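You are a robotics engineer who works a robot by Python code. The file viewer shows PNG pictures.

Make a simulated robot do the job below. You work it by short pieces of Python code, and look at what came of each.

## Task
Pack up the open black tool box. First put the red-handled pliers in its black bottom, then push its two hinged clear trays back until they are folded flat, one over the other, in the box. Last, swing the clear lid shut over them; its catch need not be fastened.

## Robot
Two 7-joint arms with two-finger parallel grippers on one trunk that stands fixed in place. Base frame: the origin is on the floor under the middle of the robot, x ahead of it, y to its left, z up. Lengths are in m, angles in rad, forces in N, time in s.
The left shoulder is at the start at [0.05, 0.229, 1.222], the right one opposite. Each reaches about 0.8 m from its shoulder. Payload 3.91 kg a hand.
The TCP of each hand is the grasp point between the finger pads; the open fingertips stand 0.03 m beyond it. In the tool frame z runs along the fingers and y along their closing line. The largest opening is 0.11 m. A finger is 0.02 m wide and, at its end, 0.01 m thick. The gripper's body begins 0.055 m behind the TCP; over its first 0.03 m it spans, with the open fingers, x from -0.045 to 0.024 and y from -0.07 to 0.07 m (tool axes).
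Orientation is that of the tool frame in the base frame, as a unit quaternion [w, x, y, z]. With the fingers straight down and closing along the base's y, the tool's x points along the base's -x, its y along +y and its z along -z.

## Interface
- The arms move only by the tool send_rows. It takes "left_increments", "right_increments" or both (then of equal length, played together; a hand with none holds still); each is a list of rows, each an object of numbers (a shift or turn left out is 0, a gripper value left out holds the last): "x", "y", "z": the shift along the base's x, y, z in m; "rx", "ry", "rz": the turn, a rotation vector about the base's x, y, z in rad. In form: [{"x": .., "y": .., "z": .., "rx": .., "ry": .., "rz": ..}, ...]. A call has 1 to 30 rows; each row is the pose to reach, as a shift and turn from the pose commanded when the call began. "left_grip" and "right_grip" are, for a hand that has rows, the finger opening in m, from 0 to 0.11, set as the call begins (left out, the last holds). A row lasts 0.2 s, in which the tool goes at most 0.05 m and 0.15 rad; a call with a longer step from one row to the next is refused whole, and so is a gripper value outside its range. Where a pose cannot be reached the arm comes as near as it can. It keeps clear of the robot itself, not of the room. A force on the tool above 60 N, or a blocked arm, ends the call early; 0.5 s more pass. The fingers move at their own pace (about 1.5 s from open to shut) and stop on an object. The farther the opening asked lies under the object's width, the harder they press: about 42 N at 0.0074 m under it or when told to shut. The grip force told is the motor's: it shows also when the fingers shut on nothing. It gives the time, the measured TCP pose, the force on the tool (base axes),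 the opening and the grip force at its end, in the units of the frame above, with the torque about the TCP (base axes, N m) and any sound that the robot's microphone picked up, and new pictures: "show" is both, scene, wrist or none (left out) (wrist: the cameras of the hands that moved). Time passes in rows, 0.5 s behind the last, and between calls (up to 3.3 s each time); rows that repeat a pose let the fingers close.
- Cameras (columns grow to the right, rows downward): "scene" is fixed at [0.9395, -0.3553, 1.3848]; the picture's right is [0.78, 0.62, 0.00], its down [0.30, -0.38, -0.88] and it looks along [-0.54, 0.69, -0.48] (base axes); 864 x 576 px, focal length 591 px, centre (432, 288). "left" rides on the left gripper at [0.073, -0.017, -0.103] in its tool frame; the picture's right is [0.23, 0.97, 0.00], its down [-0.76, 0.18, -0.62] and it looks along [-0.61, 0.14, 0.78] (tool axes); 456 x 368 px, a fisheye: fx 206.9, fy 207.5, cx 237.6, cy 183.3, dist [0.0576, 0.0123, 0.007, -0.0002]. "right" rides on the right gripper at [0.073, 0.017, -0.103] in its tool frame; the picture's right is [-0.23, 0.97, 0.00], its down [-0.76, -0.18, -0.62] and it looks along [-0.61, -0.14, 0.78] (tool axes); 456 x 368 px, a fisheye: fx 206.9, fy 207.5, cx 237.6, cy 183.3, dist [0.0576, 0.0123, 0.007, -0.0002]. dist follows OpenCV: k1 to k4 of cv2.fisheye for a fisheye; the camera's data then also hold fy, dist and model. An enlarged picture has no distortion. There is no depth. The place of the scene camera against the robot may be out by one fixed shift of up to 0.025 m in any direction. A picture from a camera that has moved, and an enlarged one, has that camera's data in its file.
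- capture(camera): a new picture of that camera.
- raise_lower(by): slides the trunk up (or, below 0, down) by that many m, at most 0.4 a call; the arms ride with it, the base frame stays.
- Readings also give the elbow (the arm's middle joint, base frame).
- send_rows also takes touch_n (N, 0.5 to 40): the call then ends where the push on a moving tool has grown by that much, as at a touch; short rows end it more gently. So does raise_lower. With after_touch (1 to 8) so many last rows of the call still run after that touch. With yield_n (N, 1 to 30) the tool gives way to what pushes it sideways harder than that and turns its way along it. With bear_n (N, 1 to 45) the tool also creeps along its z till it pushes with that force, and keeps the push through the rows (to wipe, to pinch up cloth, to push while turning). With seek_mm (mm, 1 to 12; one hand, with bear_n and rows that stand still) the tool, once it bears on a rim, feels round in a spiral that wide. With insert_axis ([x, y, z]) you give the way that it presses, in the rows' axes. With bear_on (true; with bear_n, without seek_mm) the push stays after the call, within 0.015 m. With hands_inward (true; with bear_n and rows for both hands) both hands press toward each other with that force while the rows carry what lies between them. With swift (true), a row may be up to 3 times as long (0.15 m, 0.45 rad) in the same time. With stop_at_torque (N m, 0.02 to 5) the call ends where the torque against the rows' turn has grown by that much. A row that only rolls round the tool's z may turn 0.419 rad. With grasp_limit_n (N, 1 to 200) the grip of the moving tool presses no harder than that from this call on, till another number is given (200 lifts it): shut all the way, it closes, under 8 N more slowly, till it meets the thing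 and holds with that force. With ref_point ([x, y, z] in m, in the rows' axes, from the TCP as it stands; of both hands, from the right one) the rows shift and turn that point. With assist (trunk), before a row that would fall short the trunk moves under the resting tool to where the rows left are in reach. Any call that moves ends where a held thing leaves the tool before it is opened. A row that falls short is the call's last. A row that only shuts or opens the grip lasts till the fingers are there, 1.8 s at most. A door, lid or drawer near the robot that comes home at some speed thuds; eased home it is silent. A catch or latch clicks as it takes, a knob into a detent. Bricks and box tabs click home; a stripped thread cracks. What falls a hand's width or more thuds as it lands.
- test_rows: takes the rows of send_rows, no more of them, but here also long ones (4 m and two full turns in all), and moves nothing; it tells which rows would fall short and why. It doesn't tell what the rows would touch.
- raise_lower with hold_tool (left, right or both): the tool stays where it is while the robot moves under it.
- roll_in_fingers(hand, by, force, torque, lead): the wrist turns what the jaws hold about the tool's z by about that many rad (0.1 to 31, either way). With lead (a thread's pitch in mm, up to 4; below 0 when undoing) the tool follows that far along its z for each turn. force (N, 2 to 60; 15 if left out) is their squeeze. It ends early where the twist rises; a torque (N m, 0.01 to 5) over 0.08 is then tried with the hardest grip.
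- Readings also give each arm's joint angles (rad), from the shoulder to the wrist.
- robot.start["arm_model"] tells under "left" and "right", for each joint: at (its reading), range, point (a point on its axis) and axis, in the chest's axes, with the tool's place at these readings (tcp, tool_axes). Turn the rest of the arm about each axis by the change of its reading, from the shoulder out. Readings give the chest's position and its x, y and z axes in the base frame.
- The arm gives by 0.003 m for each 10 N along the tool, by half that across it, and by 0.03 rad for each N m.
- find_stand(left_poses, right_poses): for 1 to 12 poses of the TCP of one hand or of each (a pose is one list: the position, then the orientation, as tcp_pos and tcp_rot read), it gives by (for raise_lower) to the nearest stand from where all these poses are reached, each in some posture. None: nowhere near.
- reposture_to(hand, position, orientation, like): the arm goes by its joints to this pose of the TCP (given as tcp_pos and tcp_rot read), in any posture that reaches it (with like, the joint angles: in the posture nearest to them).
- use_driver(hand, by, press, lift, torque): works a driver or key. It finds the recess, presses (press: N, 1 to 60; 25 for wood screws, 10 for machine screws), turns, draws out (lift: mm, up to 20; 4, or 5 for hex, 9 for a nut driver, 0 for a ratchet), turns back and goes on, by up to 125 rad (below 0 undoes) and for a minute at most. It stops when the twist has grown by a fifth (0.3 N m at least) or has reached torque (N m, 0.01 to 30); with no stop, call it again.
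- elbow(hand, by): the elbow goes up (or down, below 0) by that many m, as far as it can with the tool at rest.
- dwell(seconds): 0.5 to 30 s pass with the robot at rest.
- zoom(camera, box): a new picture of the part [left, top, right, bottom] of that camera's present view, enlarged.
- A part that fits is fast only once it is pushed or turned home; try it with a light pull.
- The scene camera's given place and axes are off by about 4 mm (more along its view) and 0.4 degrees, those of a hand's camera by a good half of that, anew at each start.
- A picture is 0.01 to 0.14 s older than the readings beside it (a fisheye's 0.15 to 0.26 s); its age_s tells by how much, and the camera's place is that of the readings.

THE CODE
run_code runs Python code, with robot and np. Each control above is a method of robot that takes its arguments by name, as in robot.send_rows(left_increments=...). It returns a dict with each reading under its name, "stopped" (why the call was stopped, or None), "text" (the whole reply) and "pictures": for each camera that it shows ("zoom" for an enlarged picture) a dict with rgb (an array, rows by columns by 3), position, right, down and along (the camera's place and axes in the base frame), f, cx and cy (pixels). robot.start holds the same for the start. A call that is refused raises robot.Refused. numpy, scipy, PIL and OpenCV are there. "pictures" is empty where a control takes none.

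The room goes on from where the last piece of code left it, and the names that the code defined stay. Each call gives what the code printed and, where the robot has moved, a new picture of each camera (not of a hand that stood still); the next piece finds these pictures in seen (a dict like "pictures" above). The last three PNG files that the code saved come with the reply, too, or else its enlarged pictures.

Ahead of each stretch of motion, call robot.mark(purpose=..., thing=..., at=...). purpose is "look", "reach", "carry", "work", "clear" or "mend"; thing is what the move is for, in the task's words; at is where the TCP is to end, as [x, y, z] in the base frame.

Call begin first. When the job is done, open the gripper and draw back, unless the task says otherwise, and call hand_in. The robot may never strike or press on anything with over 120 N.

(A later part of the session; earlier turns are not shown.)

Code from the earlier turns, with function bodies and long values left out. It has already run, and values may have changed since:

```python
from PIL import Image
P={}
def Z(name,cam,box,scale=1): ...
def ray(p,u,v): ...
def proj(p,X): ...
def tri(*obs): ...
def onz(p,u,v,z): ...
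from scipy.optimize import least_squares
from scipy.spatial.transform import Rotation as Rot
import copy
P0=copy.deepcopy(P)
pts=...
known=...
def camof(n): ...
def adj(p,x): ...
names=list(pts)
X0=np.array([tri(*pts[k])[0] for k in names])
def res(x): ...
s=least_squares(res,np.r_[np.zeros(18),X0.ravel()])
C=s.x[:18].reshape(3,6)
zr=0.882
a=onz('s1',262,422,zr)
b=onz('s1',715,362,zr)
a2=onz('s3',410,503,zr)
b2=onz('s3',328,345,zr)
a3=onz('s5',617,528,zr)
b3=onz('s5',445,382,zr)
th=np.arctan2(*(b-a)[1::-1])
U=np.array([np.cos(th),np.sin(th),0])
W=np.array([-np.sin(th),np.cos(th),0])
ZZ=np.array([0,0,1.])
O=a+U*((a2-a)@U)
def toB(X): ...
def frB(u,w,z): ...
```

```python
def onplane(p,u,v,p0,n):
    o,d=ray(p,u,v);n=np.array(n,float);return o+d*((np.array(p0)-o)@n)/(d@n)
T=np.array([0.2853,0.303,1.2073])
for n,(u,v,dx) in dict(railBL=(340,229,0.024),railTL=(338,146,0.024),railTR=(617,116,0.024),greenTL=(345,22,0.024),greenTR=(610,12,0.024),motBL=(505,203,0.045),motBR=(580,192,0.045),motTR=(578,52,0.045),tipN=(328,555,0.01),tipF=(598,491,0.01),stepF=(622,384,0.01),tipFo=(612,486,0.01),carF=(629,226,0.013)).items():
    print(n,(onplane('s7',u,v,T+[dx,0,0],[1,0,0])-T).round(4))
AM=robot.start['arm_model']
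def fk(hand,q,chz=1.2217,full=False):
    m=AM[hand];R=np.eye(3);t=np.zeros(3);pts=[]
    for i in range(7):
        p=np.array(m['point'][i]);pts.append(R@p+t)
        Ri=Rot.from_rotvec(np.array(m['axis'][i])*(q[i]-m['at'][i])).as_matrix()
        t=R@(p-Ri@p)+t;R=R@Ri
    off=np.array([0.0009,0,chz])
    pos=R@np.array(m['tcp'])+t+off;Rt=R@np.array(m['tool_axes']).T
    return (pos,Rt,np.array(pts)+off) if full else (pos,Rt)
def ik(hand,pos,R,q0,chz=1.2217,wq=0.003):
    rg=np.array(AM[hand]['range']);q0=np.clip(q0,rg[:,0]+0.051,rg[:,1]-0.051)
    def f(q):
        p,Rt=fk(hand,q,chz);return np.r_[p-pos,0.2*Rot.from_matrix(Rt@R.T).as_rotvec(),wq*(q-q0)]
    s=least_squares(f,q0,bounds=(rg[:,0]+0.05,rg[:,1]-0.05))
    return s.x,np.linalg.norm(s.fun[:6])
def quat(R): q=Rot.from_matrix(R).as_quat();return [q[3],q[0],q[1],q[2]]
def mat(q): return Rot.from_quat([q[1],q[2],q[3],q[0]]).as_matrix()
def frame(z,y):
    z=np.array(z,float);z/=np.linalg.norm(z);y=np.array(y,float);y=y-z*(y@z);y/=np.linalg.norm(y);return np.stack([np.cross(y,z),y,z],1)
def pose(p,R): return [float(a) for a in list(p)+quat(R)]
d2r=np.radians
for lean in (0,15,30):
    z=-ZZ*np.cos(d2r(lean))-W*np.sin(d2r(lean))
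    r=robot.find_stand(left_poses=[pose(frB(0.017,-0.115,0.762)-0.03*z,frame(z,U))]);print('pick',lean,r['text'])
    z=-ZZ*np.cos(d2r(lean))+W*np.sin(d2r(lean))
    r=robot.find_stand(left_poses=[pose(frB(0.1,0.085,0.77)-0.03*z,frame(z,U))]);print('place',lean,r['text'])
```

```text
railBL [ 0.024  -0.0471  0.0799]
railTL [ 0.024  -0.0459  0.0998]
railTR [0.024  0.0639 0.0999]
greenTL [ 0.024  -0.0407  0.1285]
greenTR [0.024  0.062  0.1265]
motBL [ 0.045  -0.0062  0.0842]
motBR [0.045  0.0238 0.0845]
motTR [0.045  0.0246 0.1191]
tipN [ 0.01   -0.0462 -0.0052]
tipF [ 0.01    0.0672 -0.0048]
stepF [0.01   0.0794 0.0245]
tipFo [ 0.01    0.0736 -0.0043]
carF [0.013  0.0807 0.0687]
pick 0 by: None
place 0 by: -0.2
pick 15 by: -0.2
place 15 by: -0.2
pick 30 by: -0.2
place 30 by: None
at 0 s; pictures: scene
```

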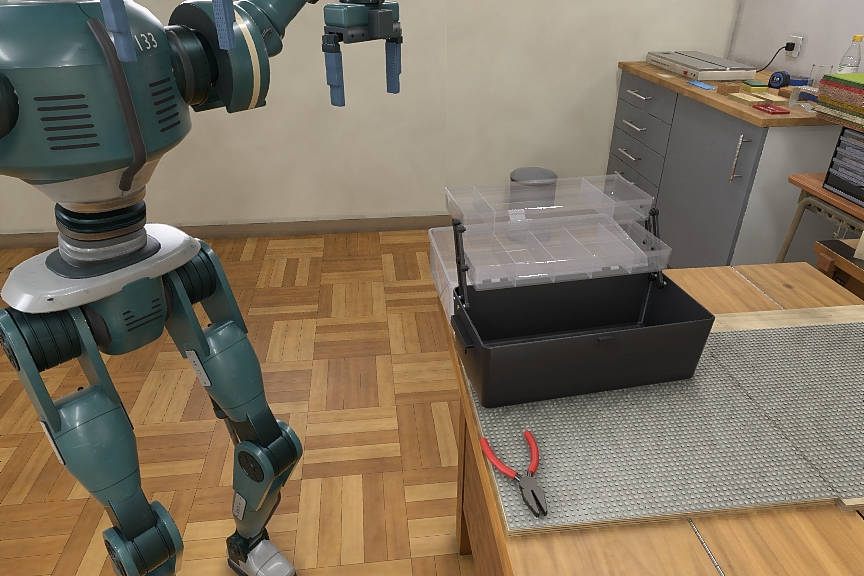

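```python
def Z(name,cam,box,scale=1):
    z=robot.zoom(camera=cam,box=box)['pictures']['zoom']
    P0[name]=z;P[name]=adj(z,C[0]) if cam=='scene' else z
    im=Image.fromarray(z['rgb'])
    if scale!=1: im=im.resize((int(im.width*scale),int(im.height*scale)),Image.LANCZOS)
    im.save(name+'.png'); return z
qL=np.array(robot.start['left_joint angles']);qR=np.array(robot.start['right_joint angles'])
HW,HZ=0.187,0.882
def lidax(t):
    t=d2r(t);return -W*np.cos(t)+ZZ*np.sin(t), W*np.sin(t)+ZZ*np.cos(t)
def lidpt(t,u,r,h):
    er,eh=lidax(t);return frB(u,HW,HZ)+r*er+h*eh
for hand,q0 in (('right',qR),('left',qL)):
  for chz in (1.02,1.1):
    for sg in (1,-1):
        q=q0.copy();print(hand,chz,sg)
        for t in (171,130,90,50,0):
            er,eh=lidax(t);R=frame(U,sg*eh);p=lidpt(t,-0.005,0.16,0.045)
            q,e=ik(hand,p,R,q,chz);q,e=ik(hand,p,R,q,chz);print('  ',t,q.round(2),round(e,4),fk(hand,q,chz,True)[2][3].round(2))
for lean in (12,15,18,21,25):
    z=-ZZ*np.cos(d2r(lean))-W*np.sin(d2r(lean))
    for chz in (0.98,1.02,1.06,1.1):
        q,e=ik('left',frB(0.017,-0.15,0.763)-0.03*z,frame(z,U),qL,chz);q,e=ik('left',frB(0.017,-0.15,0.763)-0.03*z,frame(z,U),q,chz);print(lean,chz,q.round(2),round(e,4))
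```

```text
right 1.02 1
   171 [ 1.56 -0.35 -1.75  1.55 -2.81  0.7  -2.95] 0.1392 [ 0.34 -0.1   1.01]
   130 [ 1.62 -0.35 -1.57  1.54 -2.81  0.76 -2.43] 0.0957 [ 0.33 -0.1   1.04]
   90 [ 1.89 -0.35 -1.65  1.46 -2.81  0.82 -1.47] 0.0315 [ 0.32 -0.1   1.11]
   50 [ 1.68 -0.17 -1.54  1.43 -2.81  0.7  -1.06] 0.0261 [ 0.35 -0.16  1.05]
   0 [ 0.66 -0.34 -0.69  1.36 -2.81  0.49 -1.67] 0.0 [ 0.24 -0.11  0.8 ]
right 1.02 -1
   171 [ 0.49 -0.35 -1.24  1.38 -2.81  0.23 -1.39] 0.1185 [ 0.19 -0.1   0.77]
   130 [ 1.62 -0.35 -1.57  1.54 -2.81  0.76  0.71] 0.0956 [ 0.33 -0.1   1.04]
   90 [ 1.89 -0.35 -1.65  1.46 -2.81  0.82  1.68] 0.0315 [ 0.32 -0.1   1.11]
   50 [ 1.68 -0.17 -1.54  1.43 -2.81  0.7   2.08] 0.0261 [ 0.35 -0.16  1.05]
   0 [ 0.66 -0.34 -0.69  1.36 -2.81  0.49  1.47] 0.0 [ 0.24 -0.11  0.8 ]
right 1.1 1
   171 [ 1.43 -0.35 -1.83  1.48 -2.81  0.63 -2.95] 0.1595 [ 0.33 -0.1   1.05]
   130 [ 1.16 -0.35 -1.47  1.43 -2.81  0.6  -2.95] 0.1081 [ 0.31 -0.1   0.99]
   90 [ 1.73 -0.35 -1.69  1.46 -2.81  0.81 -1.56] 0.054 [ 0.33 -0.1   1.14]
   50 [ 0.72 -0.35 -0.86  1.41 -2.81  0.54 -2.39] 0.0305 [ 0.25 -0.11  0.89]
   0 [ 0.53 -0.35 -0.65  1.23 -2.59  0.32 -2.03] 0.0 [ 0.21 -0.11  0.86]
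right 1.1 -1
   171 [ 0.28 -0.35 -1.21  1.26 -2.81  0.04 -1.61] 0.109 [ 0.14 -0.1   0.83]
   130 [ 0.8  -0.35 -1.28  1.4  -2.81  0.43 -0.32] 0.108 [ 0.26 -0.1   0.91]
   90 [ 1.73 -0.35 -1.69  1.46 -2.81  0.81  1.58] 0.0539 [ 0.33 -0.1   1.14]
   50 [ 0.72 -0.35 -0.86  1.41 -2.81  0.54  0.76] 0.0304 [ 0.25 -0.11  0.89]
   0 [ 0.53 -0.35 -0.65  1.23 -2.59  0.32  1.12] 0.0 [ 0.21 -0.11  0.86]
left 1.02 1
   171 [-0.99  2.52 -0.17  2.46 -2.79  1.96  1.39] 0.0467 [0.27 0.41 1.14]
   130 [-0.61  2.52  0.06  2.46 -2.49  1.96  0.28] 0.0698 [0.21 0.41 1.22]
   90 [-0.44  2.52  0.41  2.46 -2.32  1.93 -0.75] 0.0182 [0.18 0.4  1.24]
   50 [-0.78  2.52  0.77  2.22 -2.44  1.96 -1.65] 0.0174 [0.24 0.4  1.19]
   0 [-1.1   2.52  0.86  2.08 -2.66  1.84 -2.53] 0.0692 [0.29 0.4  1.13]
left 1.02 -1
   171 [-0.99  2.52 -0.17  2.46 -2.79  1.96 -1.75] 0.0467 [0.27 0.41 1.14]
   130 [-0.61  2.52  0.06  2.46 -2.49  1.96 -2.86] 0.0698 [0.21 0.41 1.22]
   90 [-0.62  2.52  0.03  2.46 -2.73  1.96 -2.95] 0.1598 [0.21 0.41 1.21]
   50 [-0.77  2.52  0.11  2.46 -2.81  1.96 -2.95] 0.3084 [0.24 0.41 1.19]
   0 [-1.05  2.52  0.14  2.46 -2.81  1.96 -2.95] 0.472 [0.28 0.41 1.13]
left 1.1 1
   171 [-1.1   2.46 -0.11  2.46 -2.81  1.96  1.39] 0.0526 [0.27 0.43 1.19]
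   130 [-0.88  2.52 -0.04  2.46 -2.69  1.96  0.52] 0.0496 [0.26 0.41 1.24]
   90 [-0.7   2.52  0.33  2.46 -2.48  1.96 -0.55] 0.0213 [0.23 0.41 1.28]
   50 [-0.98  2.52  0.71  2.22 -2.56  1.96 -1.51] 0.0291 [0.27 0.4  1.23]
   0 [-1.1   2.52  0.7   2.1  -2.67  1.68 -2.37] 0.1019 [0.29 0.4  1.2 ]
left 1.1 -1
   171 [-1.1   2.46 -0.11  2.46 -2.81  1.96 -1.75] 0.0526 [0.27 0.43 1.19]
   130 [-0.88  2.52 -0.04  2.46 -2.69  1.96 -2.62] 0.0496 [0.26 0.41 1.24]
   90 [-0.81  2.52  0.05  2.46 -2.73  1.96 -2.95] 0.1272 [0.25 0.41 1.26]
   50 [-0.93  2.52  0.12  2.46 -2.81  1.96 -2.95] 0.2859 [0.26 0.41 1.24]
   0 [-1.1   2.52  0.15  2.43 -2.81  1.87 -2.95] 0.4621 [0.29 0.41 1.2 ]
12 0.98 [-1.1   2.52  0.86  1.52 -1.33  0.68 -2.95] 0.1223
12 1.02 [-1.1   2.52  0.78  1.56 -1.33  0.58 -2.95] 0.1341
12 1.06 [-1.1   2.52  0.71  1.59 -1.34  0.5  -2.95] 0.1492
12 1.1 [-1.1   2.52  0.64  1.62 -1.34  0.43 -2.95] 0.1674
15 0.98 [-1.1   2.52  0.85  1.53 -1.33  0.64 -2.95] 0.1158
15 1.02 [-1.1   2.52  0.77  1.56 -1.33  0.55 -2.95] 0.128
15 1.06 [-1.1   2.52  0.7   1.59 -1.34  0.46 -2.95] 0.1436
15 1.1 [-1.1   2.52  0.63  1.62 -1.34  0.39 -2.95] 0.1624
18 0.98 [-1.1   2.52  0.84  1.53 -1.33  0.6  -2.95] 0.1094
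18 1.02 [-1.1   2.52  0.76  1.56 -1.34  0.51 -2.95] 0.1221
18 1.06 [-1.1   2.52  0.68  1.59 -1.34  0.43 -2.95] 0.1384
18 1.1 [-1.1   2.52  0.62  1.62 -1.35  0.36 -2.95] 0.1577
21 0.98 [-1.1   2.52  0.83  1.53 -1.33  0.56 -2.95] 0.1032
21 1.02 [-1.1   2.52  0.75  1.56 -1.34  0.47 -2.95] 0.1166
21 1.06 [-1.1   2.52  0.67  1.59 -1.34  0.39 -2.95] 0.1334
21 1.1 [-1.1   2.52  0.6   1.62 -1.35  0.32 -2.95] 0.1534
25 0.98 [-1.1   2.52  0.81  1.53 -1.34  0.51 -2.95] 0.0955
25 1.02 [-1.1   2.52  0.73  1.57 -1.34  0.42 -2.95] 0.1096
25 1.06 [-1.1   2.52  0.65  1.6  -1.34  0.34 -2.95] 0.1273
25 1.1 [-1.1   2.52  0.59  1.62 -1.35  0.27 -2.95] 0.1482
at 0 s; pictures: none, as the robot has not moved
```

```python
import time
def rod(a,t):
    K=np.array([[0,-a[2],a[1]],[a[2],0,-a[0]],[-a[1],a[0],0]]);return np.eye(3)+np.sin(t)*K+(1-np.cos(t))*K@K
MM={h:dict(p=np.array(AM[h]['point']),a=np.array(AM[h]['axis'])/np.linalg.norm(AM[h]['axis'],axis=1)[:,None],at=np.array(AM[h]['at']),rg=np.array(AM[h]['range']),tcp=np.array(AM[h]['tcp']),Rt=np.array(AM[h]['tool_axes']).T) for h in AM}
for h in MM:
    MM[h]['K']=np.array([[[0,-a[2],a[1]],[a[2],0,-a[0]],[-a[1],a[0],0]] for a in MM[h]['a']]);MM[h]['K2']=MM[h]['K']@MM[h]['K']
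def fkb(hand,Q,chz):
    m=MM[hand];N=len(Q);R=np.tile(np.eye(3),(N,1,1));t=np.zeros((N,3));ps=[];ax=[]
    for i in range(7):
        p=m['p'][i];ps.append(R@p+t);ax.append(R@m['a'][i]);d=(Q[:,i]-m['at'][i])[:,None,None]
        Ri=np.eye(3)+np.sin(d)*m['K'][i]+(1-np.cos(d))*m['K2'][i]
        t=np.einsum('nij,nj->ni',R,p-Ri@p)+t;R=R@Ri
    off=np.array([0.0009,0,chz])
    return R@m['tcp']+t+off,R@m['Rt'],np.stack(ps,1)+off,np.stack(ax,1)
rng=np.random.default_rng(0)
def ikb(hand,pos,R,chz,Q=None,N=60,it=50,mg=0.08):
    rg=MM[hand]['rg'];lo=rg[:,0]+mg;hi=rg[:,1]-mg
    Q=rng.uniform(lo,hi,(N,7)) if Q is None else np.clip(np.atleast_2d(Q).astype(float),lo,hi)
    for k in range(it+1):
        p,Rt,ps,ax=fkb(hand,Q,chz)
        e=np.concatenate([pos-p,0.25*Rot.from_matrix(R@Rt.transpose(0,2,1)).as_rotvec()],1)
        if k==it or np.abs(e).max()<1e-5: break
        J=np.concatenate([np.cross(ax,p[:,None]-ps),0.25*ax],2).transpose(0,2,1)
        for _ in range(2):
            dq=np.einsum('nji,nj->ni',J,np.linalg.solve(J@J.transpose(0,2,1)+2e-4*np.eye(6),e[...,None])[...,0])
            bl=((Q<=lo+1e-9)&(dq<0))|((Q>=hi-1e-9)&(dq>0));J=J*(~bl)[:,None,:]
        dq*=np.minimum(1,0.5/np.maximum(1e-9,np.abs(dq).max(1)))[:,None]
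        Q=np.clip(Q+dq,lo,hi)
    return Q,np.linalg.norm(e,axis=1),ps
t0=time.time()
for hand in ('left','right'):
  for chz in (1.0,1.12):
    print(hand,chz)
    for t in (171,140,110,80,50,25,0):
        er,eh=lidax(t);row=[]
        for psi in (-60,-40,-20,0,20,40,60,80):
            z=U*np.cos(d2r(psi))-er*np.sin(d2r(psi))
            Q,e,_=ikb(hand,lidpt(t,0.02,0.165,0.045)-0.03*z,frame(z,eh),chz,N=40,it=40)
            row.append('%4d'%(e.min()*1000))
        print('  %3d'%t,*row)
print(time.time()-t0)
```

```text
left 1.0
  171    0    0   10   50   55   20    0    0
  140    0    0   35   92  108   54    0    0
  110    0    0   35   64   50    5    0    0
   80    0    0   11    4    0    0    0    0
   50    0    0    0    0    0    0    0    7
   25    0    0    0    0    0    3   58   69
    0    0    0    0    0    0    0   58  121
left 1.12
  171    0    0    0    0    0    0    0    0
  140    0    0    0   28   64   49    1    0
  110    0    0    0   43   74   50    0    0
   80    0    0    0    1    0    0    0    0
   50    0    0    0    0    0    0    0    0
   25    0    0    0    0    0    0   40   56
    0    0    0    0    0    0    0   76  126
right 1.0
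  171   75   54   67  103  162  219  284  338
  140   85   72  104  132  160  222  302  321
  110  124   93  106   91  145  163  185  219
   80  139  119   65    8    6   67  111  145
   50  148   99    0    0    0    0   29   88
   25   86   91    0    0    0    0   24   85
    0   81   18    0    0    0    0   38   99
right 1.12
  171   89   64   70  125  161  216  274  362
  140   95   82   83  104  165  187  245  315
  110  113   89   82   88  107  179  237  242
   80  128  110   54    7   10   73  108  139
   50  149   96    0    0    0    0   15   81
   25  105   30    0    0    0    0   22   82
    0   86   25    0    0    0    1   57  115
4.37378191947937
at 0 s; pictures: none, as the robot has not moved
```

```python
for gw in (-0.15,-0.10):
  for sg in (1,-1):
    print('grip w',gw,'sign',sg)
    for chz in (0.98,1.02,1.06,1.1,1.14):
        row=[]
        for lean in (0,5,10,13,16,20,25):
            z=-ZZ*np.cos(d2r(lean))-W*np.sin(d2r(lean))
            Q,e,_=ikb('left',frB(0.017,gw,0.763)-0.03*z,frame(z,sg*U),chz,N=40,it=60);row.append('%4d'%(e.min()*1000))
        print('  ',chz,*row)
for sg in (1,-1):
    z=-ZZ*np.cos(d2r(20))-W*np.sin(d2r(20))
    Q,e,ps=ikb('left',frB(0.017,-0.15,0.763)-0.03*z,frame(z,sg*U),1.04,N=60,it=80)
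    ok=np.where(e<1e-3)[0];ok=ok[np.argsort(Q[ok,2])]
    print(sg);print(np.c_[Q[ok],ps[ok,3]].round(2)[::2])
```

```text
grip w -0.15 sign 1
   0.98   33   20    7    0    0    0    0
   1.02   33   21    8    0    0    0    0
   1.06   37   24   11    3    0    0    0
   1.1   41   29   16    9    2    0    0
   1.14   50   36   25   17   10    1    0
grip w -0.15 sign -1
   0.98   33   20    7    0    0    0    0
   1.02   34   21    8    0    0    0    0
   1.06   36   24   11    3    0    0    0
   1.1   41   29   16    9    2    0    0
   1.14   49   37   25   17   10    1    0
grip w -0.1 sign 1
   0.98    0    0    0    0    0    0    0
   1.02    0    0    0    0    0    0    0
   1.06    2    0    0    0    0    0    0
   1.1    8    0    0    0    0    0    0
   1.14   15    2    0    0    0    0    0
grip w -0.1 sign -1
   0.98    0    0    0    0    0    0    0
   1.02    0    0    0    0    0    0    0
   1.06    2    0    0    0    0    0    0
   1.1    8    0    0    0    0    0    0
   1.14   15    2    0    0    0    0    0
1
[[ 1.69  0.12 -2.47  0.62  2.58 -0.9  -0.49  0.36  0.25  1.06]
 [ 1.6   0.19 -2.1   0.62  2.16 -0.98 -0.38  0.36  0.27  1.04]
 [ 1.51  0.23 -1.76  0.62  1.82 -1.07 -0.34  0.36  0.28  1.02]
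 [ 1.43  0.23 -1.51  0.62  1.58 -1.14 -0.32  0.35  0.28  1.  ]
 [ 1.32  0.21 -1.12  0.62  1.23 -1.26 -0.35  0.35  0.27  0.97]
 [ 1.28  0.18 -0.95  0.62  1.07 -1.31 -0.37  0.35  0.27  0.96]
 [ 1.26  0.17 -0.88  0.62  1.01 -1.33 -0.38  0.35  0.27  0.96]
 [ 1.2   0.1  -0.58  0.62 -2.42  1.4   2.7   0.35  0.25  0.94]
 [ 1.16 -0.17  0.31  0.62 -0.13 -1.48 -0.71  0.34  0.18  0.94]
 [ 1.17 -0.18  0.35  0.62 -0.17 -1.48 -0.72  0.34  0.18  0.94]
 [ 1.19 -0.22  0.51  0.62 -0.32 -1.47 -0.77  0.34  0.17  0.94]
 [ 1.28 -0.32  0.97  0.62  2.41  1.4   2.25  0.34  0.15  0.97]
 [ 1.68 -0.28  2.41  0.62  1.12  1.01  2.17  0.35  0.16  1.06]
 [ 1.68 -0.27  2.44  0.62  1.09  1.    2.18  0.35  0.16  1.06]
 [ 1.69 -0.26  2.46  0.62 -2.08 -1.   -0.96  0.35  0.16  1.06]
 [ 1.69 -0.26  2.48  0.62  1.05  0.99  2.18  0.35  0.16  1.06]]
-1
[[ 1.69  0.12 -2.48  0.62  2.59 -0.9   2.65  0.36  0.25  1.06]
 [ 1.68  0.14 -2.41  0.61 -0.64  0.91 -0.46  0.36  0.26  1.06]
 [ 1.61  0.19 -2.11  0.61 -0.97  0.98 -0.39  0.36  0.27  1.04]
 [ 1.53  0.23 -1.82  0.61 -1.27  1.05 -0.34  0.36  0.28  1.02]
 [ 1.31  0.2  -1.07  0.62 -1.96  1.27 -0.35  0.35  0.27  0.97]
 [ 1.28  0.18 -0.96  0.62 -2.07  1.31 -0.37  0.35  0.27  0.96]
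 [ 1.26  0.17 -0.87  0.62 -2.15  1.33 -0.38  0.35  0.26  0.96]
 [ 1.26  0.16 -0.86  0.62 -2.16  1.33 -0.38  0.35  0.26  0.96]
 [ 1.25  0.16 -0.83  0.62 -2.19  1.34 -0.39  0.35  0.26  0.96]
 [ 1.22  0.12 -0.67  0.62 -2.33  1.38 -0.42  0.35  0.25  0.95]
 [ 1.17 -0.18  0.35  0.61 -0.16 -1.48  2.42  0.34  0.18  0.94]
 [ 1.2  -0.23  0.56  0.62  2.78  1.46 -0.78  0.34  0.17  0.94]
 [ 1.2  -0.23  0.56  0.62  2.78  1.46 -0.78  0.34  0.17  0.94]
 [ 1.2  -0.23  0.56  0.62  2.78  1.46 -0.78  0.34  0.17  0.94]
 [ 1.66 -0.29  2.35  0.62 -1.96 -1.03  2.16  0.35  0.15  1.05]
 [ 1.67 -0.28  2.41  0.61  1.12  1.01 -0.97  0.35  0.16  1.06]
 [ 1.68 -0.27  2.44  0.62 -2.05 -1.01  2.17  0.35  0.16  1.06]
 [ 1.68 -0.27  2.45  0.61  1.07  1.   -0.96  0.35  0.16  1.06]
 [ 1.69 -0.26  2.48  0.62 -2.09 -1.    2.18  0.35  0.16  1.06]
 [ 1.69 -0.26  2.48  0.62 -2.09 -0.99  2.18  0.35  0.16  1.06]]
at 0 s; pictures: none, as the robot has not moved
```

```python
from scipy.spatial.transform import Slerp
cmd={'left':(np.array(robot.start['left_tcp_pos']),mat(robot.start['left_tcp_rot'])),'right':(np.array(robot.start['right_tcp_pos']),mat(robot.start['right_tcp_rot']))}
def torows(hand,poses):
    p0,R0=cmd[hand];rows=[]
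    for p,R in poses:
        d=p-p0;r=Rot.from_matrix(R@R0.T).as_rotvec()
        rows.append(dict(x=float(d[0]),y=float(d[1]),z=float(d[2]),rx=float(r[0]),ry=float(r[1]),rz=float(r[2])))
    return rows
def seg(a,b,n,ease=True):
    s=np.arange(1,n+1)/n
    if ease: s=s*s*(3-2*s)
    rv=Rot.from_matrix(b[1]@a[1].T).as_rotvec()
    return [(a[0]+(b[0]-a[0])*k,Rot.from_rotvec(rv*k).as_matrix()@a[1]) for k in s]
lean=16
zp=-ZZ*np.cos(d2r(lean))-W*np.sin(d2r(lean));Rp=frame(zp,-U)
pre=(frB(0.017,-0.135,0.763+0.24)-0.03*zp,Rp)
print(pre[0])
r=robot.test_rows(left_increments=torows('left',seg(cmd['left'],pre,27)));print(r['text'])
Q,e,ps=ikb('left',pre[0],pre[1],1.2217,Q=[[1.6,0.25,-2.0,0.6,-1.0,1.0,-0.4]]);print(Q,e)
QQ=qL+(Q[0]-qL)*np.linspace(0,1,11)[:,None]
p,Rt,ps,_=fkb('left',QQ,1.2217);print(np.c_[p,Rt[:,:,2],ps[:,3]].round(2))
```

```text
[0.67941768 0.1561228  1.03183785]
left hand would fall short: row 19, 20, 21, 22, 23, 24, 25, 26, 27 (row 19: joint 1, 2 at its end (1 is at the shoulder); short by 0.021 m and 0.105 rad; another posture of the arm reaches the last pose; with assist the robot looks for a place from which the rows are in reach)
[[ 1.7104405   0.22604598 -2.05477341  0.67239349 -1.03694386  1.14068926
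  -0.32921263]] [1.44660087e-06]
[[ 0.29  0.3   1.21  0.    0.   -1.    0.05  0.49  1.39]
 [ 0.32  0.34  1.2   0.08 -0.26 -0.96  0.04  0.52  1.33]
 [ 0.36  0.37  1.18  0.15 -0.48 -0.87  0.05  0.53  1.28]
 [ 0.4   0.38  1.14  0.18 -0.63 -0.76  0.07  0.54  1.22]
 [ 0.44  0.36  1.09  0.17 -0.73 -0.66  0.11  0.53  1.18]
 [ 0.49  0.33  1.05  0.12 -0.78 -0.62  0.16  0.51  1.15]
 [ 0.52  0.27  1.01  0.05 -0.78 -0.63  0.22  0.48  1.14]
 [ 0.56  0.22  0.98 -0.01 -0.72 -0.7   0.27  0.44  1.15]
 [ 0.59  0.18  0.97 -0.02 -0.59 -0.81  0.31  0.39  1.17]
 [ 0.63  0.16  0.98  0.05 -0.4  -0.91  0.34  0.34  1.21]
 [ 0.68  0.16  1.03  0.21 -0.17 -0.96  0.36  0.28  1.26]]
at 0 s; pictures: scene
```

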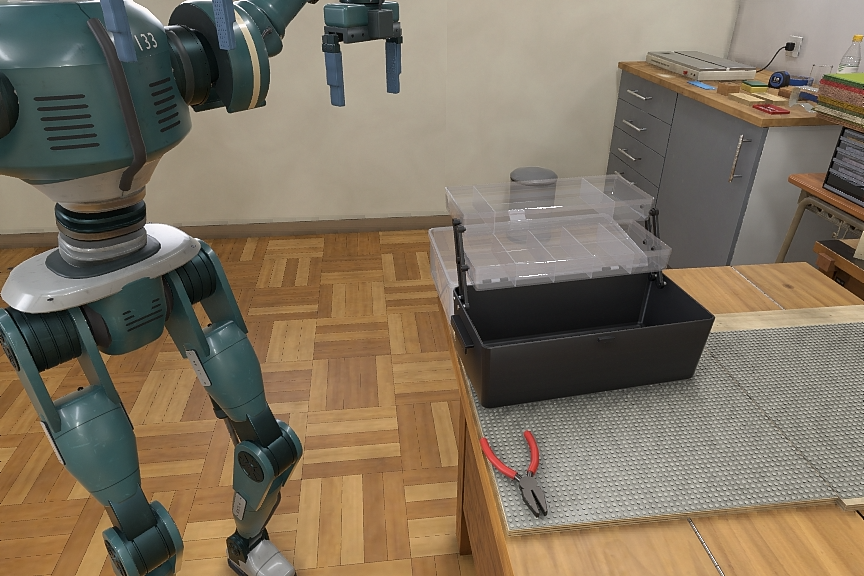

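```python
pre=(frB(0.017,-0.135,0.763+0.275)-0.03*zp,Rp)
Q,e,ps=ikb('left',pre[0],pre[1],1.2217,Q=[[1.85,0.2,-2.2,0.6,-0.9,1.15,-0.4]]);print(Q,e)
QQ=qL+(Q[0]-qL)*np.linspace(0,1,11)[:,None]
p,Rt,ps,_=fkb('left',QQ,1.2217);print(np.c_[p,Rt[:,:,2],ps[:,3]].round(2))
robot.mark(purpose='reach',thing='red-handled pliers',at=[float(a) for a in pre[0]])
r=robot.reposture_to(hand='left',position=[float(a) for a in pre[0]],orientation=[float(a) for a in quat(Rp)],like=[float(a) for a in Q[0]])
print(r['text']);cmd['left']=pre;last=r
```

```text
[[ 1.80681519  0.19957789 -2.19346444  0.66495087 -0.87342917  1.16098343
  -0.35963645]] [7.94374185e-06]
[[ 0.29  0.3   1.21  0.    0.   -1.    0.05  0.49  1.39]
 [ 0.32  0.34  1.2   0.07 -0.28 -0.96  0.04  0.52  1.33]
 [ 0.35  0.36  1.18  0.13 -0.51 -0.85  0.05  0.54  1.27]
 [ 0.39  0.37  1.14  0.15 -0.67 -0.73  0.07  0.54  1.22]
 [ 0.44  0.35  1.1   0.13 -0.77 -0.62  0.12  0.53  1.18]
 [ 0.48  0.31  1.05  0.07 -0.82 -0.57  0.17  0.51  1.15]
 [ 0.52  0.26  1.02 -0.01 -0.81 -0.58  0.23  0.47  1.15]
 [ 0.55  0.21  0.99 -0.06 -0.74 -0.67  0.28  0.43  1.16]
 [ 0.59  0.17  0.99 -0.06 -0.61 -0.79  0.32  0.38  1.19]
 [ 0.63  0.16  1.01  0.02 -0.41 -0.91  0.34  0.33  1.23]
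 [ 0.68  0.16  1.07  0.21 -0.17 -0.96  0.35  0.27  1.28]]
time: 4.5
left_tcp_pos: [0.68, 0.1561, 1.0687]
left_tcp_rot: [0.048, 0.933, -0.331, 0.132]
left_contact_force: [-0.3, -0.8, 0.1]
left_wrist_torque: [0.01, 0.0, 0.0]
left_finger_gap: 0.11
left_gripper_force: 0.1
left_joint angles: [1.794, 0.206, -2.145, 0.66, -0.92, 1.175, -0.354]
left_elbow: [0.3531, 0.2746, 1.2783]
right_tcp_pos: [0.2883, 0.011, 1.3016]
right_tcp_rot: [0.0, -0.001, 1.0, 0.0]
right_contact_force: [-0.5, 0.1, -0.2]
right_wrist_torque: [0.02, 0.03, 0.03]
right_finger_gap: 0.1101
right_gripper_force: 0.0
right_joint angles: [2.297, 0.234, -1.431, 1.695, -0.82, 1.745, -1.559]
right_elbow: [0.2783, -0.282, 1.4249]
trunk travel left (down, up): [-0.442, 0.061]
chest position: [0.0009, 0.0, 1.2217]
chest axes: [[1.0, 0.0, 0.0], [0.0, 1.0, 0.0], [0.0, 0.0, 1.0]]
at 5 s; pictures: scene, left
```

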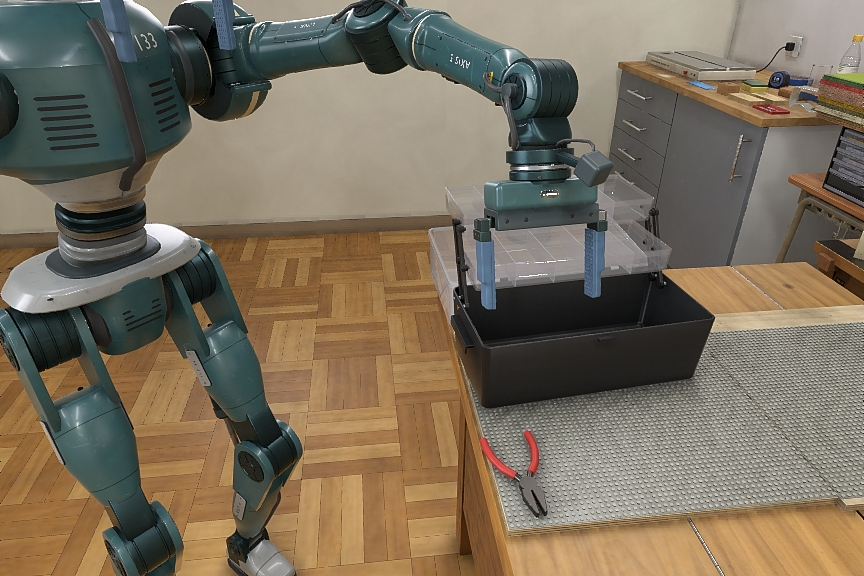

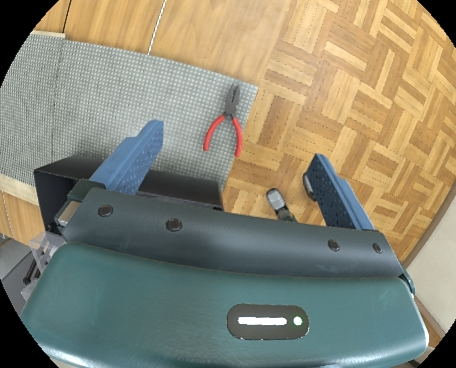

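```python
Z('s9','scene',[440,40,660,320])
Z('m1','left',[185,70,280,165],2)
Z('m2','left',[10,130,240,300],2)
P['M0']=seen['left'];P0['M0']=seen['left']
```

```text
at 5 s; pictures: s9.png, m1.png, m2.png
```

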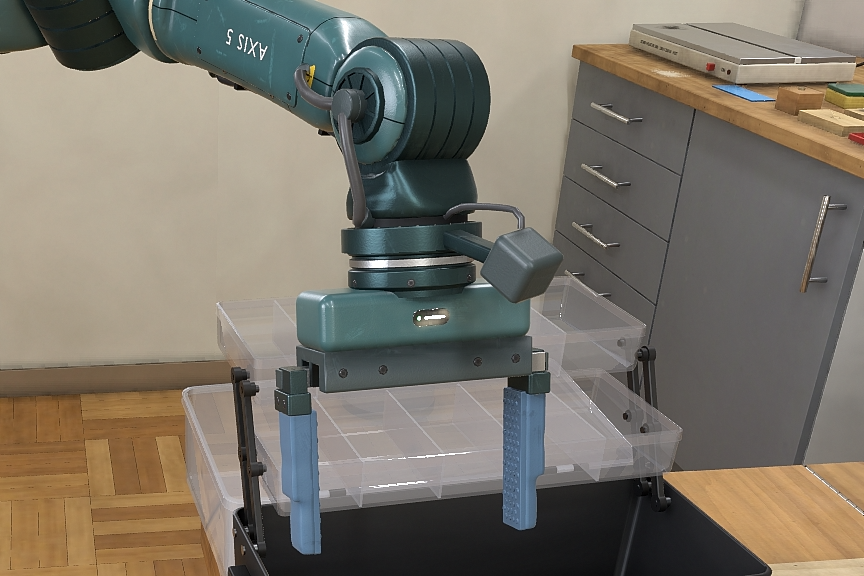

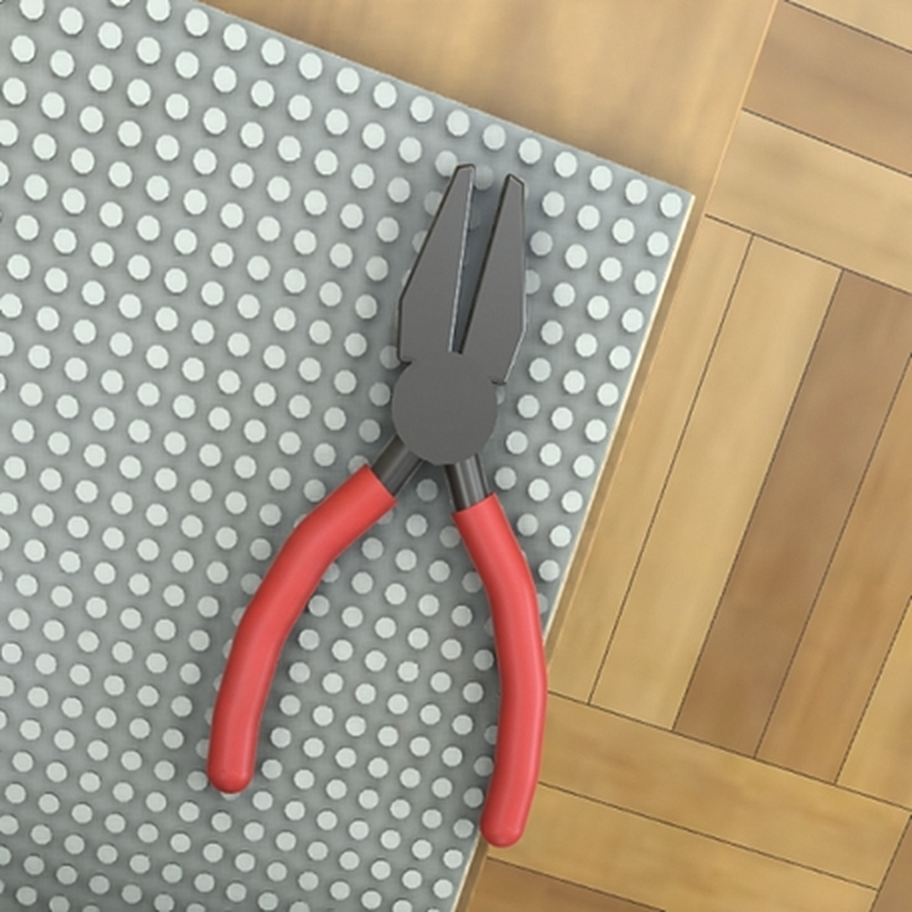

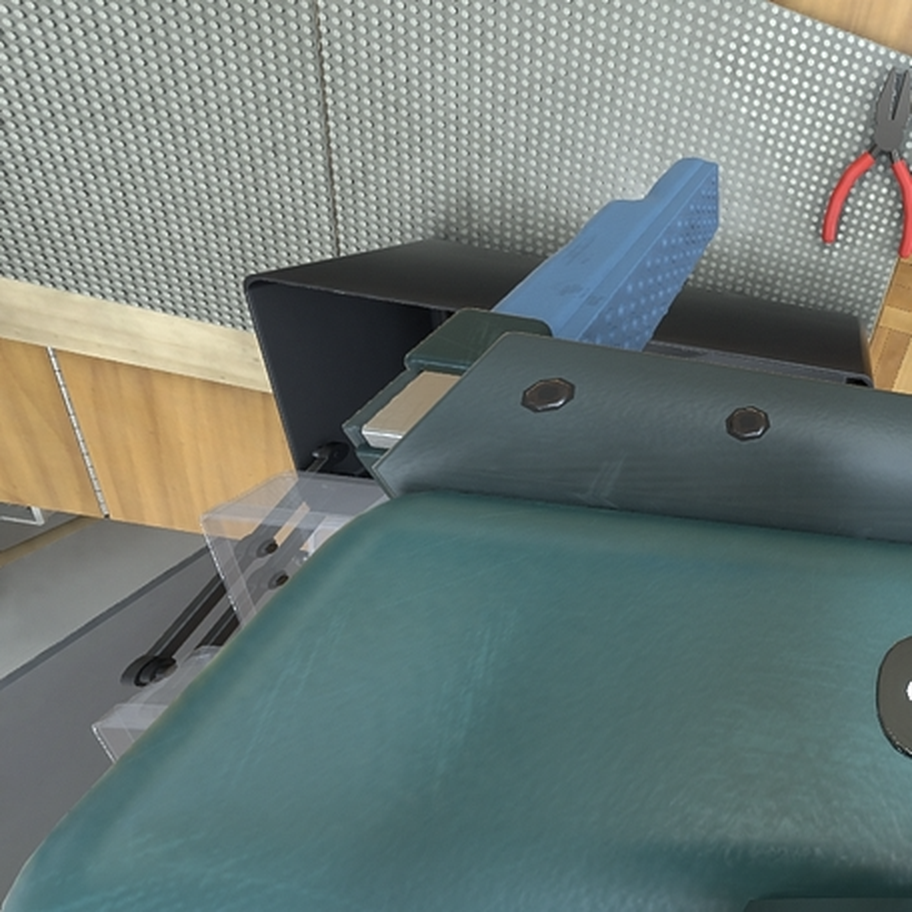

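```python
robot.mark(purpose='reach',thing='red-handled pliers',at=[float(a) for a in pre[0]-[0,0,0.19]])
r=robot.raise_lower(by=-0.19);print(r['text']);last=r
Z('n1','left',[150,60,330,240],2)
Z('s10','scene',[430,280,640,530])
```

```text
time: 7.4
left_tcp_pos: [0.6796, 0.1554, 0.8773]
left_tcp_rot: [0.048, 0.933, -0.331, 0.132]
left_contact_force: [0.4, 0.5, -0.7]
left_wrist_torque: [0.01, 0.02, 0.0]
left_finger_gap: 0.11
left_gripper_force: 0.1
left_joint angles: [1.792, 0.204, -2.149, 0.653, -0.915, 1.176, -0.36]
left_elbow: [0.3529, 0.2751, 1.0871]
right_tcp_pos: [0.2886, 0.0125, 1.1124]
right_tcp_rot: [0.001, -0.001, 1.0, 0.0]
right_contact_force: [-0.9, -0.1, 0.5]
right_wrist_torque: [0.01, 0.0, 0.01]
right_finger_gap: 0.1101
right_gripper_force: 0.2
right_joint angles: [2.299, 0.234, -1.431, 1.695, -0.817, 1.745, -1.56]
right_elbow: [0.2763, -0.284, 1.2372]
trunk travel left (down, up): [-0.252, 0.251]
chest position: [0.0004, 0.0008, 1.031]
chest axes: [[1.0, 0.0, 0.0], [0.0, 1.0, 0.0], [0.0, 0.0, 1.0]]
at 7 s; pictures: scene, right, left, n1.png, s10.png
```

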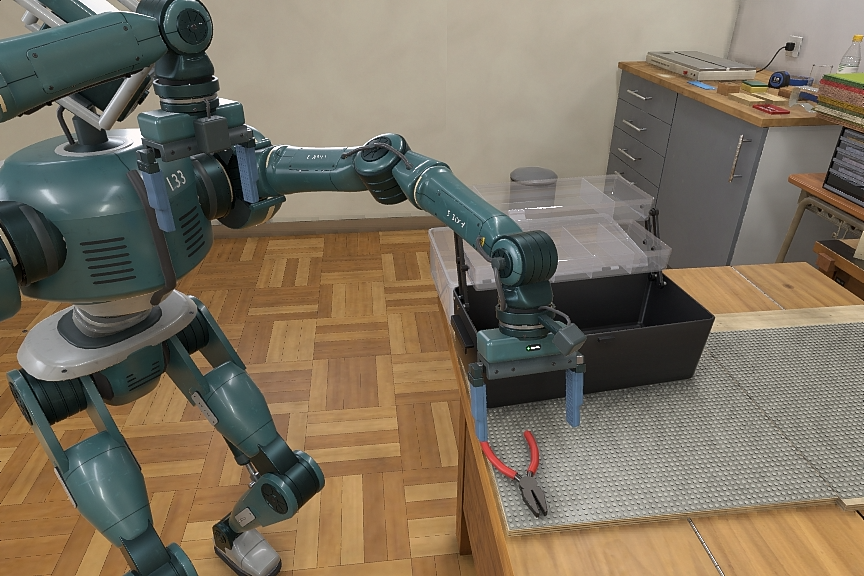

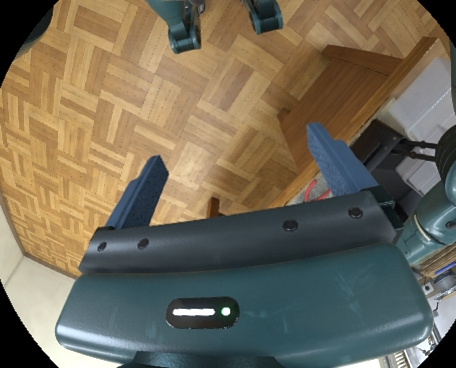

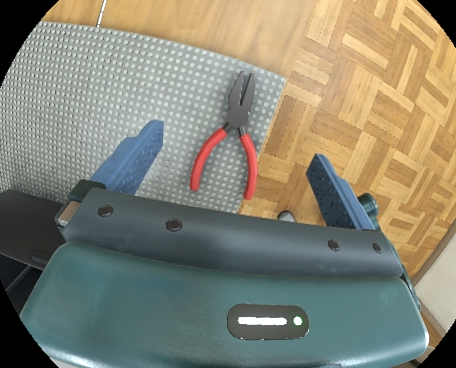

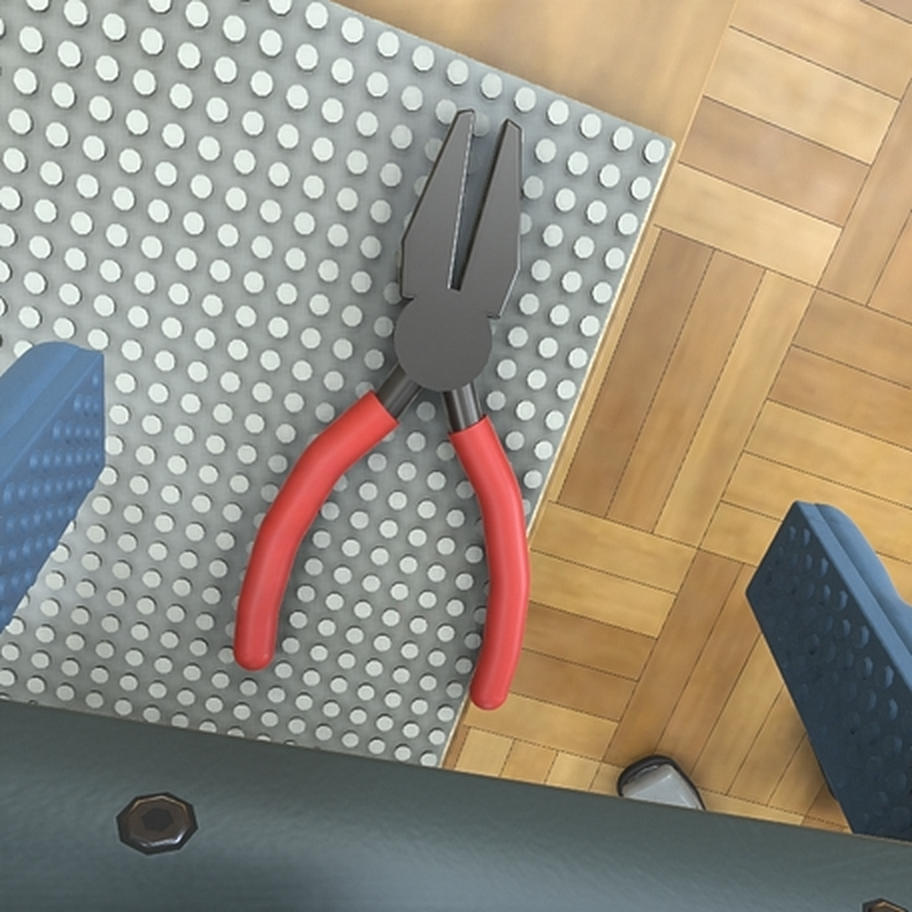

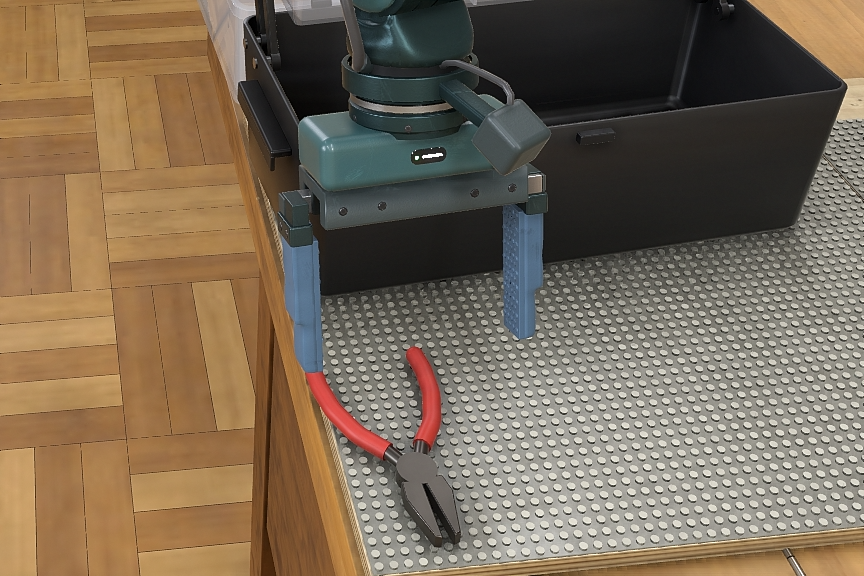

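```python
def camof(n): return 0 if n[0] in 'sS' else (2 if n[0] in 'rR' else 1)
def adj(p,x,local=False):
    q=dict(p);B=np.stack([p['right'],p['down'],p['along']],1) if local else np.eye(3)
    R=Rot.from_rotvec(B@x[3:6]).as_matrix()
    q['position']=np.array(p['position'])+B@x[:3]
    for k in ['right','down','along']: q[k]=R@np.array(p[k])
    return q
pts['matC']=[('S',508,531),('l2',2,262),('r3',47.5,284),('m1',346,97.5),('n1',336.5,71)]
pts['pivot']+=[('m1',222,204),('n1',221.5,170.5)]
pts['hL']+=[('m1',251,412),('n1',244.5,345)]
pts['hR']=[('s2',443,113),('m1',115.5,385.5),('n1',127,325)]
pts['tip1']=[('s2',493,494),('m1',257.5,88.5),('n1',256.5,61)]
pts['tip2']=[('s2',533,487),('m1',233,83),('n1',233,55.5)]
pts['crotch']=[('s2',464,383),('m1',229,176),('n1',228,144.5)]
pts['stud']=[('s2',369,555),('m1',336,102),('n1',327.5,75)]
pts['boxFR']=[('s5',619,533),('m2',122.5,140)]
pts['tray1FR']=[('s5',471,301),('m2',101,259)]
pts['tray2FR']=[('s5',411,130),('m2',46,362)]
pts['linkTFR']=[('s5',398,178),('m2',76,337)]
pts['linkMFR']=[('s5',407,301),('m2',134,274.5)]
pts['linkBFR']=[('s5',431,424),('m2',168,226)]
del pts['tray1FR']
def tp(r,x,y,z,h='left'): return np.array(r[h+'_tcp_pos'])+mat(r[h+'_tcp_rot'])@np.array([x,y,z])
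r5={'left_tcp_pos':[0.68,0.1561,1.0687],'left_tcp_rot':[0.048,0.933,-0.331,0.132]}
known=known[:6]+[(('s9',321,553),tp(r5,0.01,0.055,0.03)),(('s9',520,530),tp(r5,0.01,-0.055,0.03)),(('s9',503,521),tp(r5,-0.01,-0.055,0.03)),
 (('s10',323,372),tp(last,0.01,0.055,0.03)),(('s10',518,339),tp(last,0.01,-0.055,0.03)),(('s10',504,324),tp(last,-0.01,-0.055,0.03))]
knownL=[(('n1',51.5,175.5),tp(last,0.01,-0.055,0.03)),(('n1',52,233),tp(last,-0.01,-0.055,0.03)),(('n1',398,251),tp(last,0.01,0.055,0.03)),(('n1',373,298),tp(last,-0.01,0.055,0.03))]
def bundle():
    global C,XB
    names=list(pts);X0=np.array([tri(*pts[k])[0] for k in names])
    def res(x):
        c=x[:18].reshape(3,6);X=x[18:].reshape(-1,3);r=[]
        A={n:adj(P0[n],c[camof(n)],camof(n)>0) for n in P0}
        for k,Xk in zip(names,X):
            for n,u,v in pts[k]: r+=list((proj(A[n],Xk)[0]-[u,v])/A[n]['f']/0.002)
        for (n,u,v),Xk in known: r+=list((proj(A[n],np.array(Xk))[0]-[u,v])/A[n]['f']/0.002)
        for (n,u,v),Xk in knownL: r+=list((proj(A[n],np.array(Xk))[0]-[u,v])/A[n]['f']/0.006)
        r+=list(c[0,:3]/0.015)+list(c[0,3:]/0.005)
        for i in (1,2): r+=list(c[i,:3]/0.002)+list(c[i,3:]/0.004)
        return np.array(r)
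    s=least_squares(res,np.r_[np.zeros(18),X0.ravel()],loss='soft_l1')
    C=s.x[:18].reshape(3,6);print(C.round(4),s.cost)
    XB={k:toB(Xk) for k,Xk in zip(names,s.x[18:].reshape(-1,3))}
    for n in P0: P[n]=adj(P0[n],C[camof(n)],camof(n)>0)
    for k in XB: print(k,XB[k],tri(*pts[k])[1])
    print(np.round(s.fun[-50:],1))
bundle()
def Z(name,cam,box,scale=1):
    z=robot.zoom(camera=cam,box=box)['pictures']['zoom'];i={'scene':0,'left':1,'right':2}[cam]
    P0[name]=z;P[name]=adj(z,C[i],i>0)
    im=Image.fromarray(z['rgb'])
    if scale!=1: im=im.resize((int(im.width*scale),int(im.height*scale)),Image.LANCZOS)
    im.save(name+'.png'); return z
zt=XB['pivot'][2]
for n,(u,v) in dict(shL=(402,245),shR=(520,272),sh0L=(402,296),sh0R=(501,317),dL=(395,340),dR=(491,342)).items(): print(n,toB(onz('n1',u/2,v/2,zt)))
for n,(u,v) in dict(eL=(252,670),eR=(487,710),bL=(236,620),bR=(528,590)).items(): print(n,toB(onz('n1',u/2,v/2,zt-0.005)))
```

```text
[[-0.0031 -0.0096 -0.0158 -0.0044 -0.0093 -0.001 ]
 [-0.0025  0.0016  0.006   0.0032 -0.0018  0.0074]
 [ 0.0018 -0.0003 -0.0004 -0.0011  0.0036 -0.0012]] 29.71179366605685
boxFL [0.0041 0.0035 0.8818] [0.0, 0.0]
matC [-0.0265 -0.2054  0.7585] [0.0008, 0.0021, 0.0011, 0.0003, 0.0012]
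pivot [ 0.0182 -0.1518  0.7724] [0.0009, 0.0008, 0.0012, 0.0003, 0.0006]
hL [-0.0145 -0.0624  0.7672] [0.0013, 0.0008, 0.0004, 0.0005, 0.0012]
linkTF [0.0105 0.1921 0.9837] [0.0006, 0.0002, 0.0005]
linkTB [0.0105 0.2204 0.9834] [0.0005, 0.0002, 0.0006]
linkMF [0.0105 0.1644 0.9265] [0.0009, 0.0007, 0.0002]
linkMB [0.0099 0.1925 0.9277] [0.0006, 0.0002, 0.0004]
scrF [-4.000e-04  1.363e-01  8.708e-01] [0.0002, 0.0006, 0.0003]
scrB [-6.000e-04  1.644e-01  8.712e-01] [0.0001, 0.0002, 0.0002]
lidC [0.0047 0.3673 0.9123] [0.0016, 0.0003, 0.0016]
tabC [0.0408 0.4456 0.7431] [0.0, 0.0]
tray1FL [0.0197 0.1166 0.9517] [0.0005, 0.0012, 0.0013]
tray2FL [0.0208 0.1911 1.0098] [0.0002, 0.0002]
tray2BL [0.0244 0.32   1.0104] [0.001, 0.001]
hR [ 0.0512 -0.063   0.768 ] [0.0004, 0.0007, 0.001]
tip1 [ 0.0128 -0.1991  0.7732] [0.0002, 0.0004, 0.0002]
tip2 [ 0.0232 -0.1989  0.7729] [0.0002, 0.0003, 0.0003]
crotch [ 0.0177 -0.1636  0.7738] [0.0004, 0.0003, 0.0004]
stud [-0.0217 -0.2022  0.7636] [0.0002, 0.0002, 0.0002]
boxFR [3.718e-01 1.000e-04 8.848e-01] [0.0001, 0.0001]
tray2FR [0.3468 0.1779 1.0144] [0.0002, 0.0002]
linkTFR [0.335  0.1634 0.9998] [0.0017, 0.0017]
linkMFR [0.3502 0.1569 0.9313] [0.0005, 0.0005]
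linkBFR [0.3603 0.131  0.8724] [0.0003, 0.0003]
[-0.4  0.1 -0.6  0.3  0.7 -0.   1.3  0.1 -0.3  0.1 -0.4  0.3  1.3 -1.4
  0.2 -1.   0.1 -0.8  0.1 -0.2 -0.8  0.6 -1.4  0.3  2.5 -0.3  2.3  0.4
  0.7 -1.2  0.3 -0.8 -0.2 -0.6 -1.1 -0.9 -1.9 -0.2 -1.2  0.8  3.   0.8
 -0.4  1.8  0.9 -0.2 -0.2 -0.3  0.9 -0.3]
shL [ 0.0314 -0.1702  0.7724]
shR [ 0.0038 -0.1703  0.7724]
sh0L [ 0.0293 -0.1596  0.7724]
sh0R [ 0.0058 -0.1599  0.7724]
dL [ 0.0291 -0.1499  0.7724]
dR [ 0.0068 -0.154   0.7724]
eL [ 0.0507 -0.057   0.7674]
eR [-0.0157 -0.0566  0.7674]
bL [ 0.0568 -0.0709  0.7674]
bR [-0.0183 -0.0939  0.7674]
at 7 s; pictures: none, as the robot has not moved
```

```python
cmd['left']=(pre[0]-[0,0,0.19],Rp)
def tipPose(u,w,z,lean,side=0,yaw=0):
    zz=-ZZ*np.cos(d2r(lean))-W*np.sin(d2r(lean));R=frame(zz,-U)
    R=rod(ZZ,d2r(yaw))@rod(-W,d2r(side))@R
    return (frB(u,w,z)-0.03*R[:,2],R)
for lean,side in ((15,0),(16,0),(17,0),(18,0),(20,0),(15,3),(16,3),(17,3)):
    g=tipPose(0.0177,-0.158,0.764,lean,side)
    r=robot.test_rows(left_increments=torows('left',seg(cmd['left'],g,6)))
    Q,e,_=ikb('left',g[0],g[1],1.031,Q=[last['left_joint angles']],it=200)
    print(lean,side,r['text'],Q.round(2),e.round(4))
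```

```text
15 0 every row is in reach [[ 1.51 -0.04 -2.12  0.13 -0.89  1.22 -0.56]] [0.0021]
16 0 every row is in reach [[ 1.53 -0.   -2.12  0.2  -0.89  1.18 -0.54]] [0.]
17 0 every row is in reach [[ 1.57  0.06 -2.13  0.34 -0.9   1.12 -0.49]] [0.]
18 0 every row is in reach [[ 1.58  0.09 -2.13  0.42 -0.91  1.08 -0.46]] [0.]
20 0 every row is in reach [[ 1.61  0.15 -2.13  0.53 -0.92  1.01 -0.43]] [0.]
15 3 every row is in reach [[ 1.57  0.03 -2.17  0.34 -0.94  1.13 -0.45]] [0.]
16 3 every row is in reach [[ 1.59  0.07 -2.17  0.42 -0.94  1.08 -0.42]] [0.]
17 3 every row is in reach [[ 1.61  0.1  -2.17  0.48 -0.95  1.05 -0.4 ]] [0.]
at 7 s; pictures: scene
```

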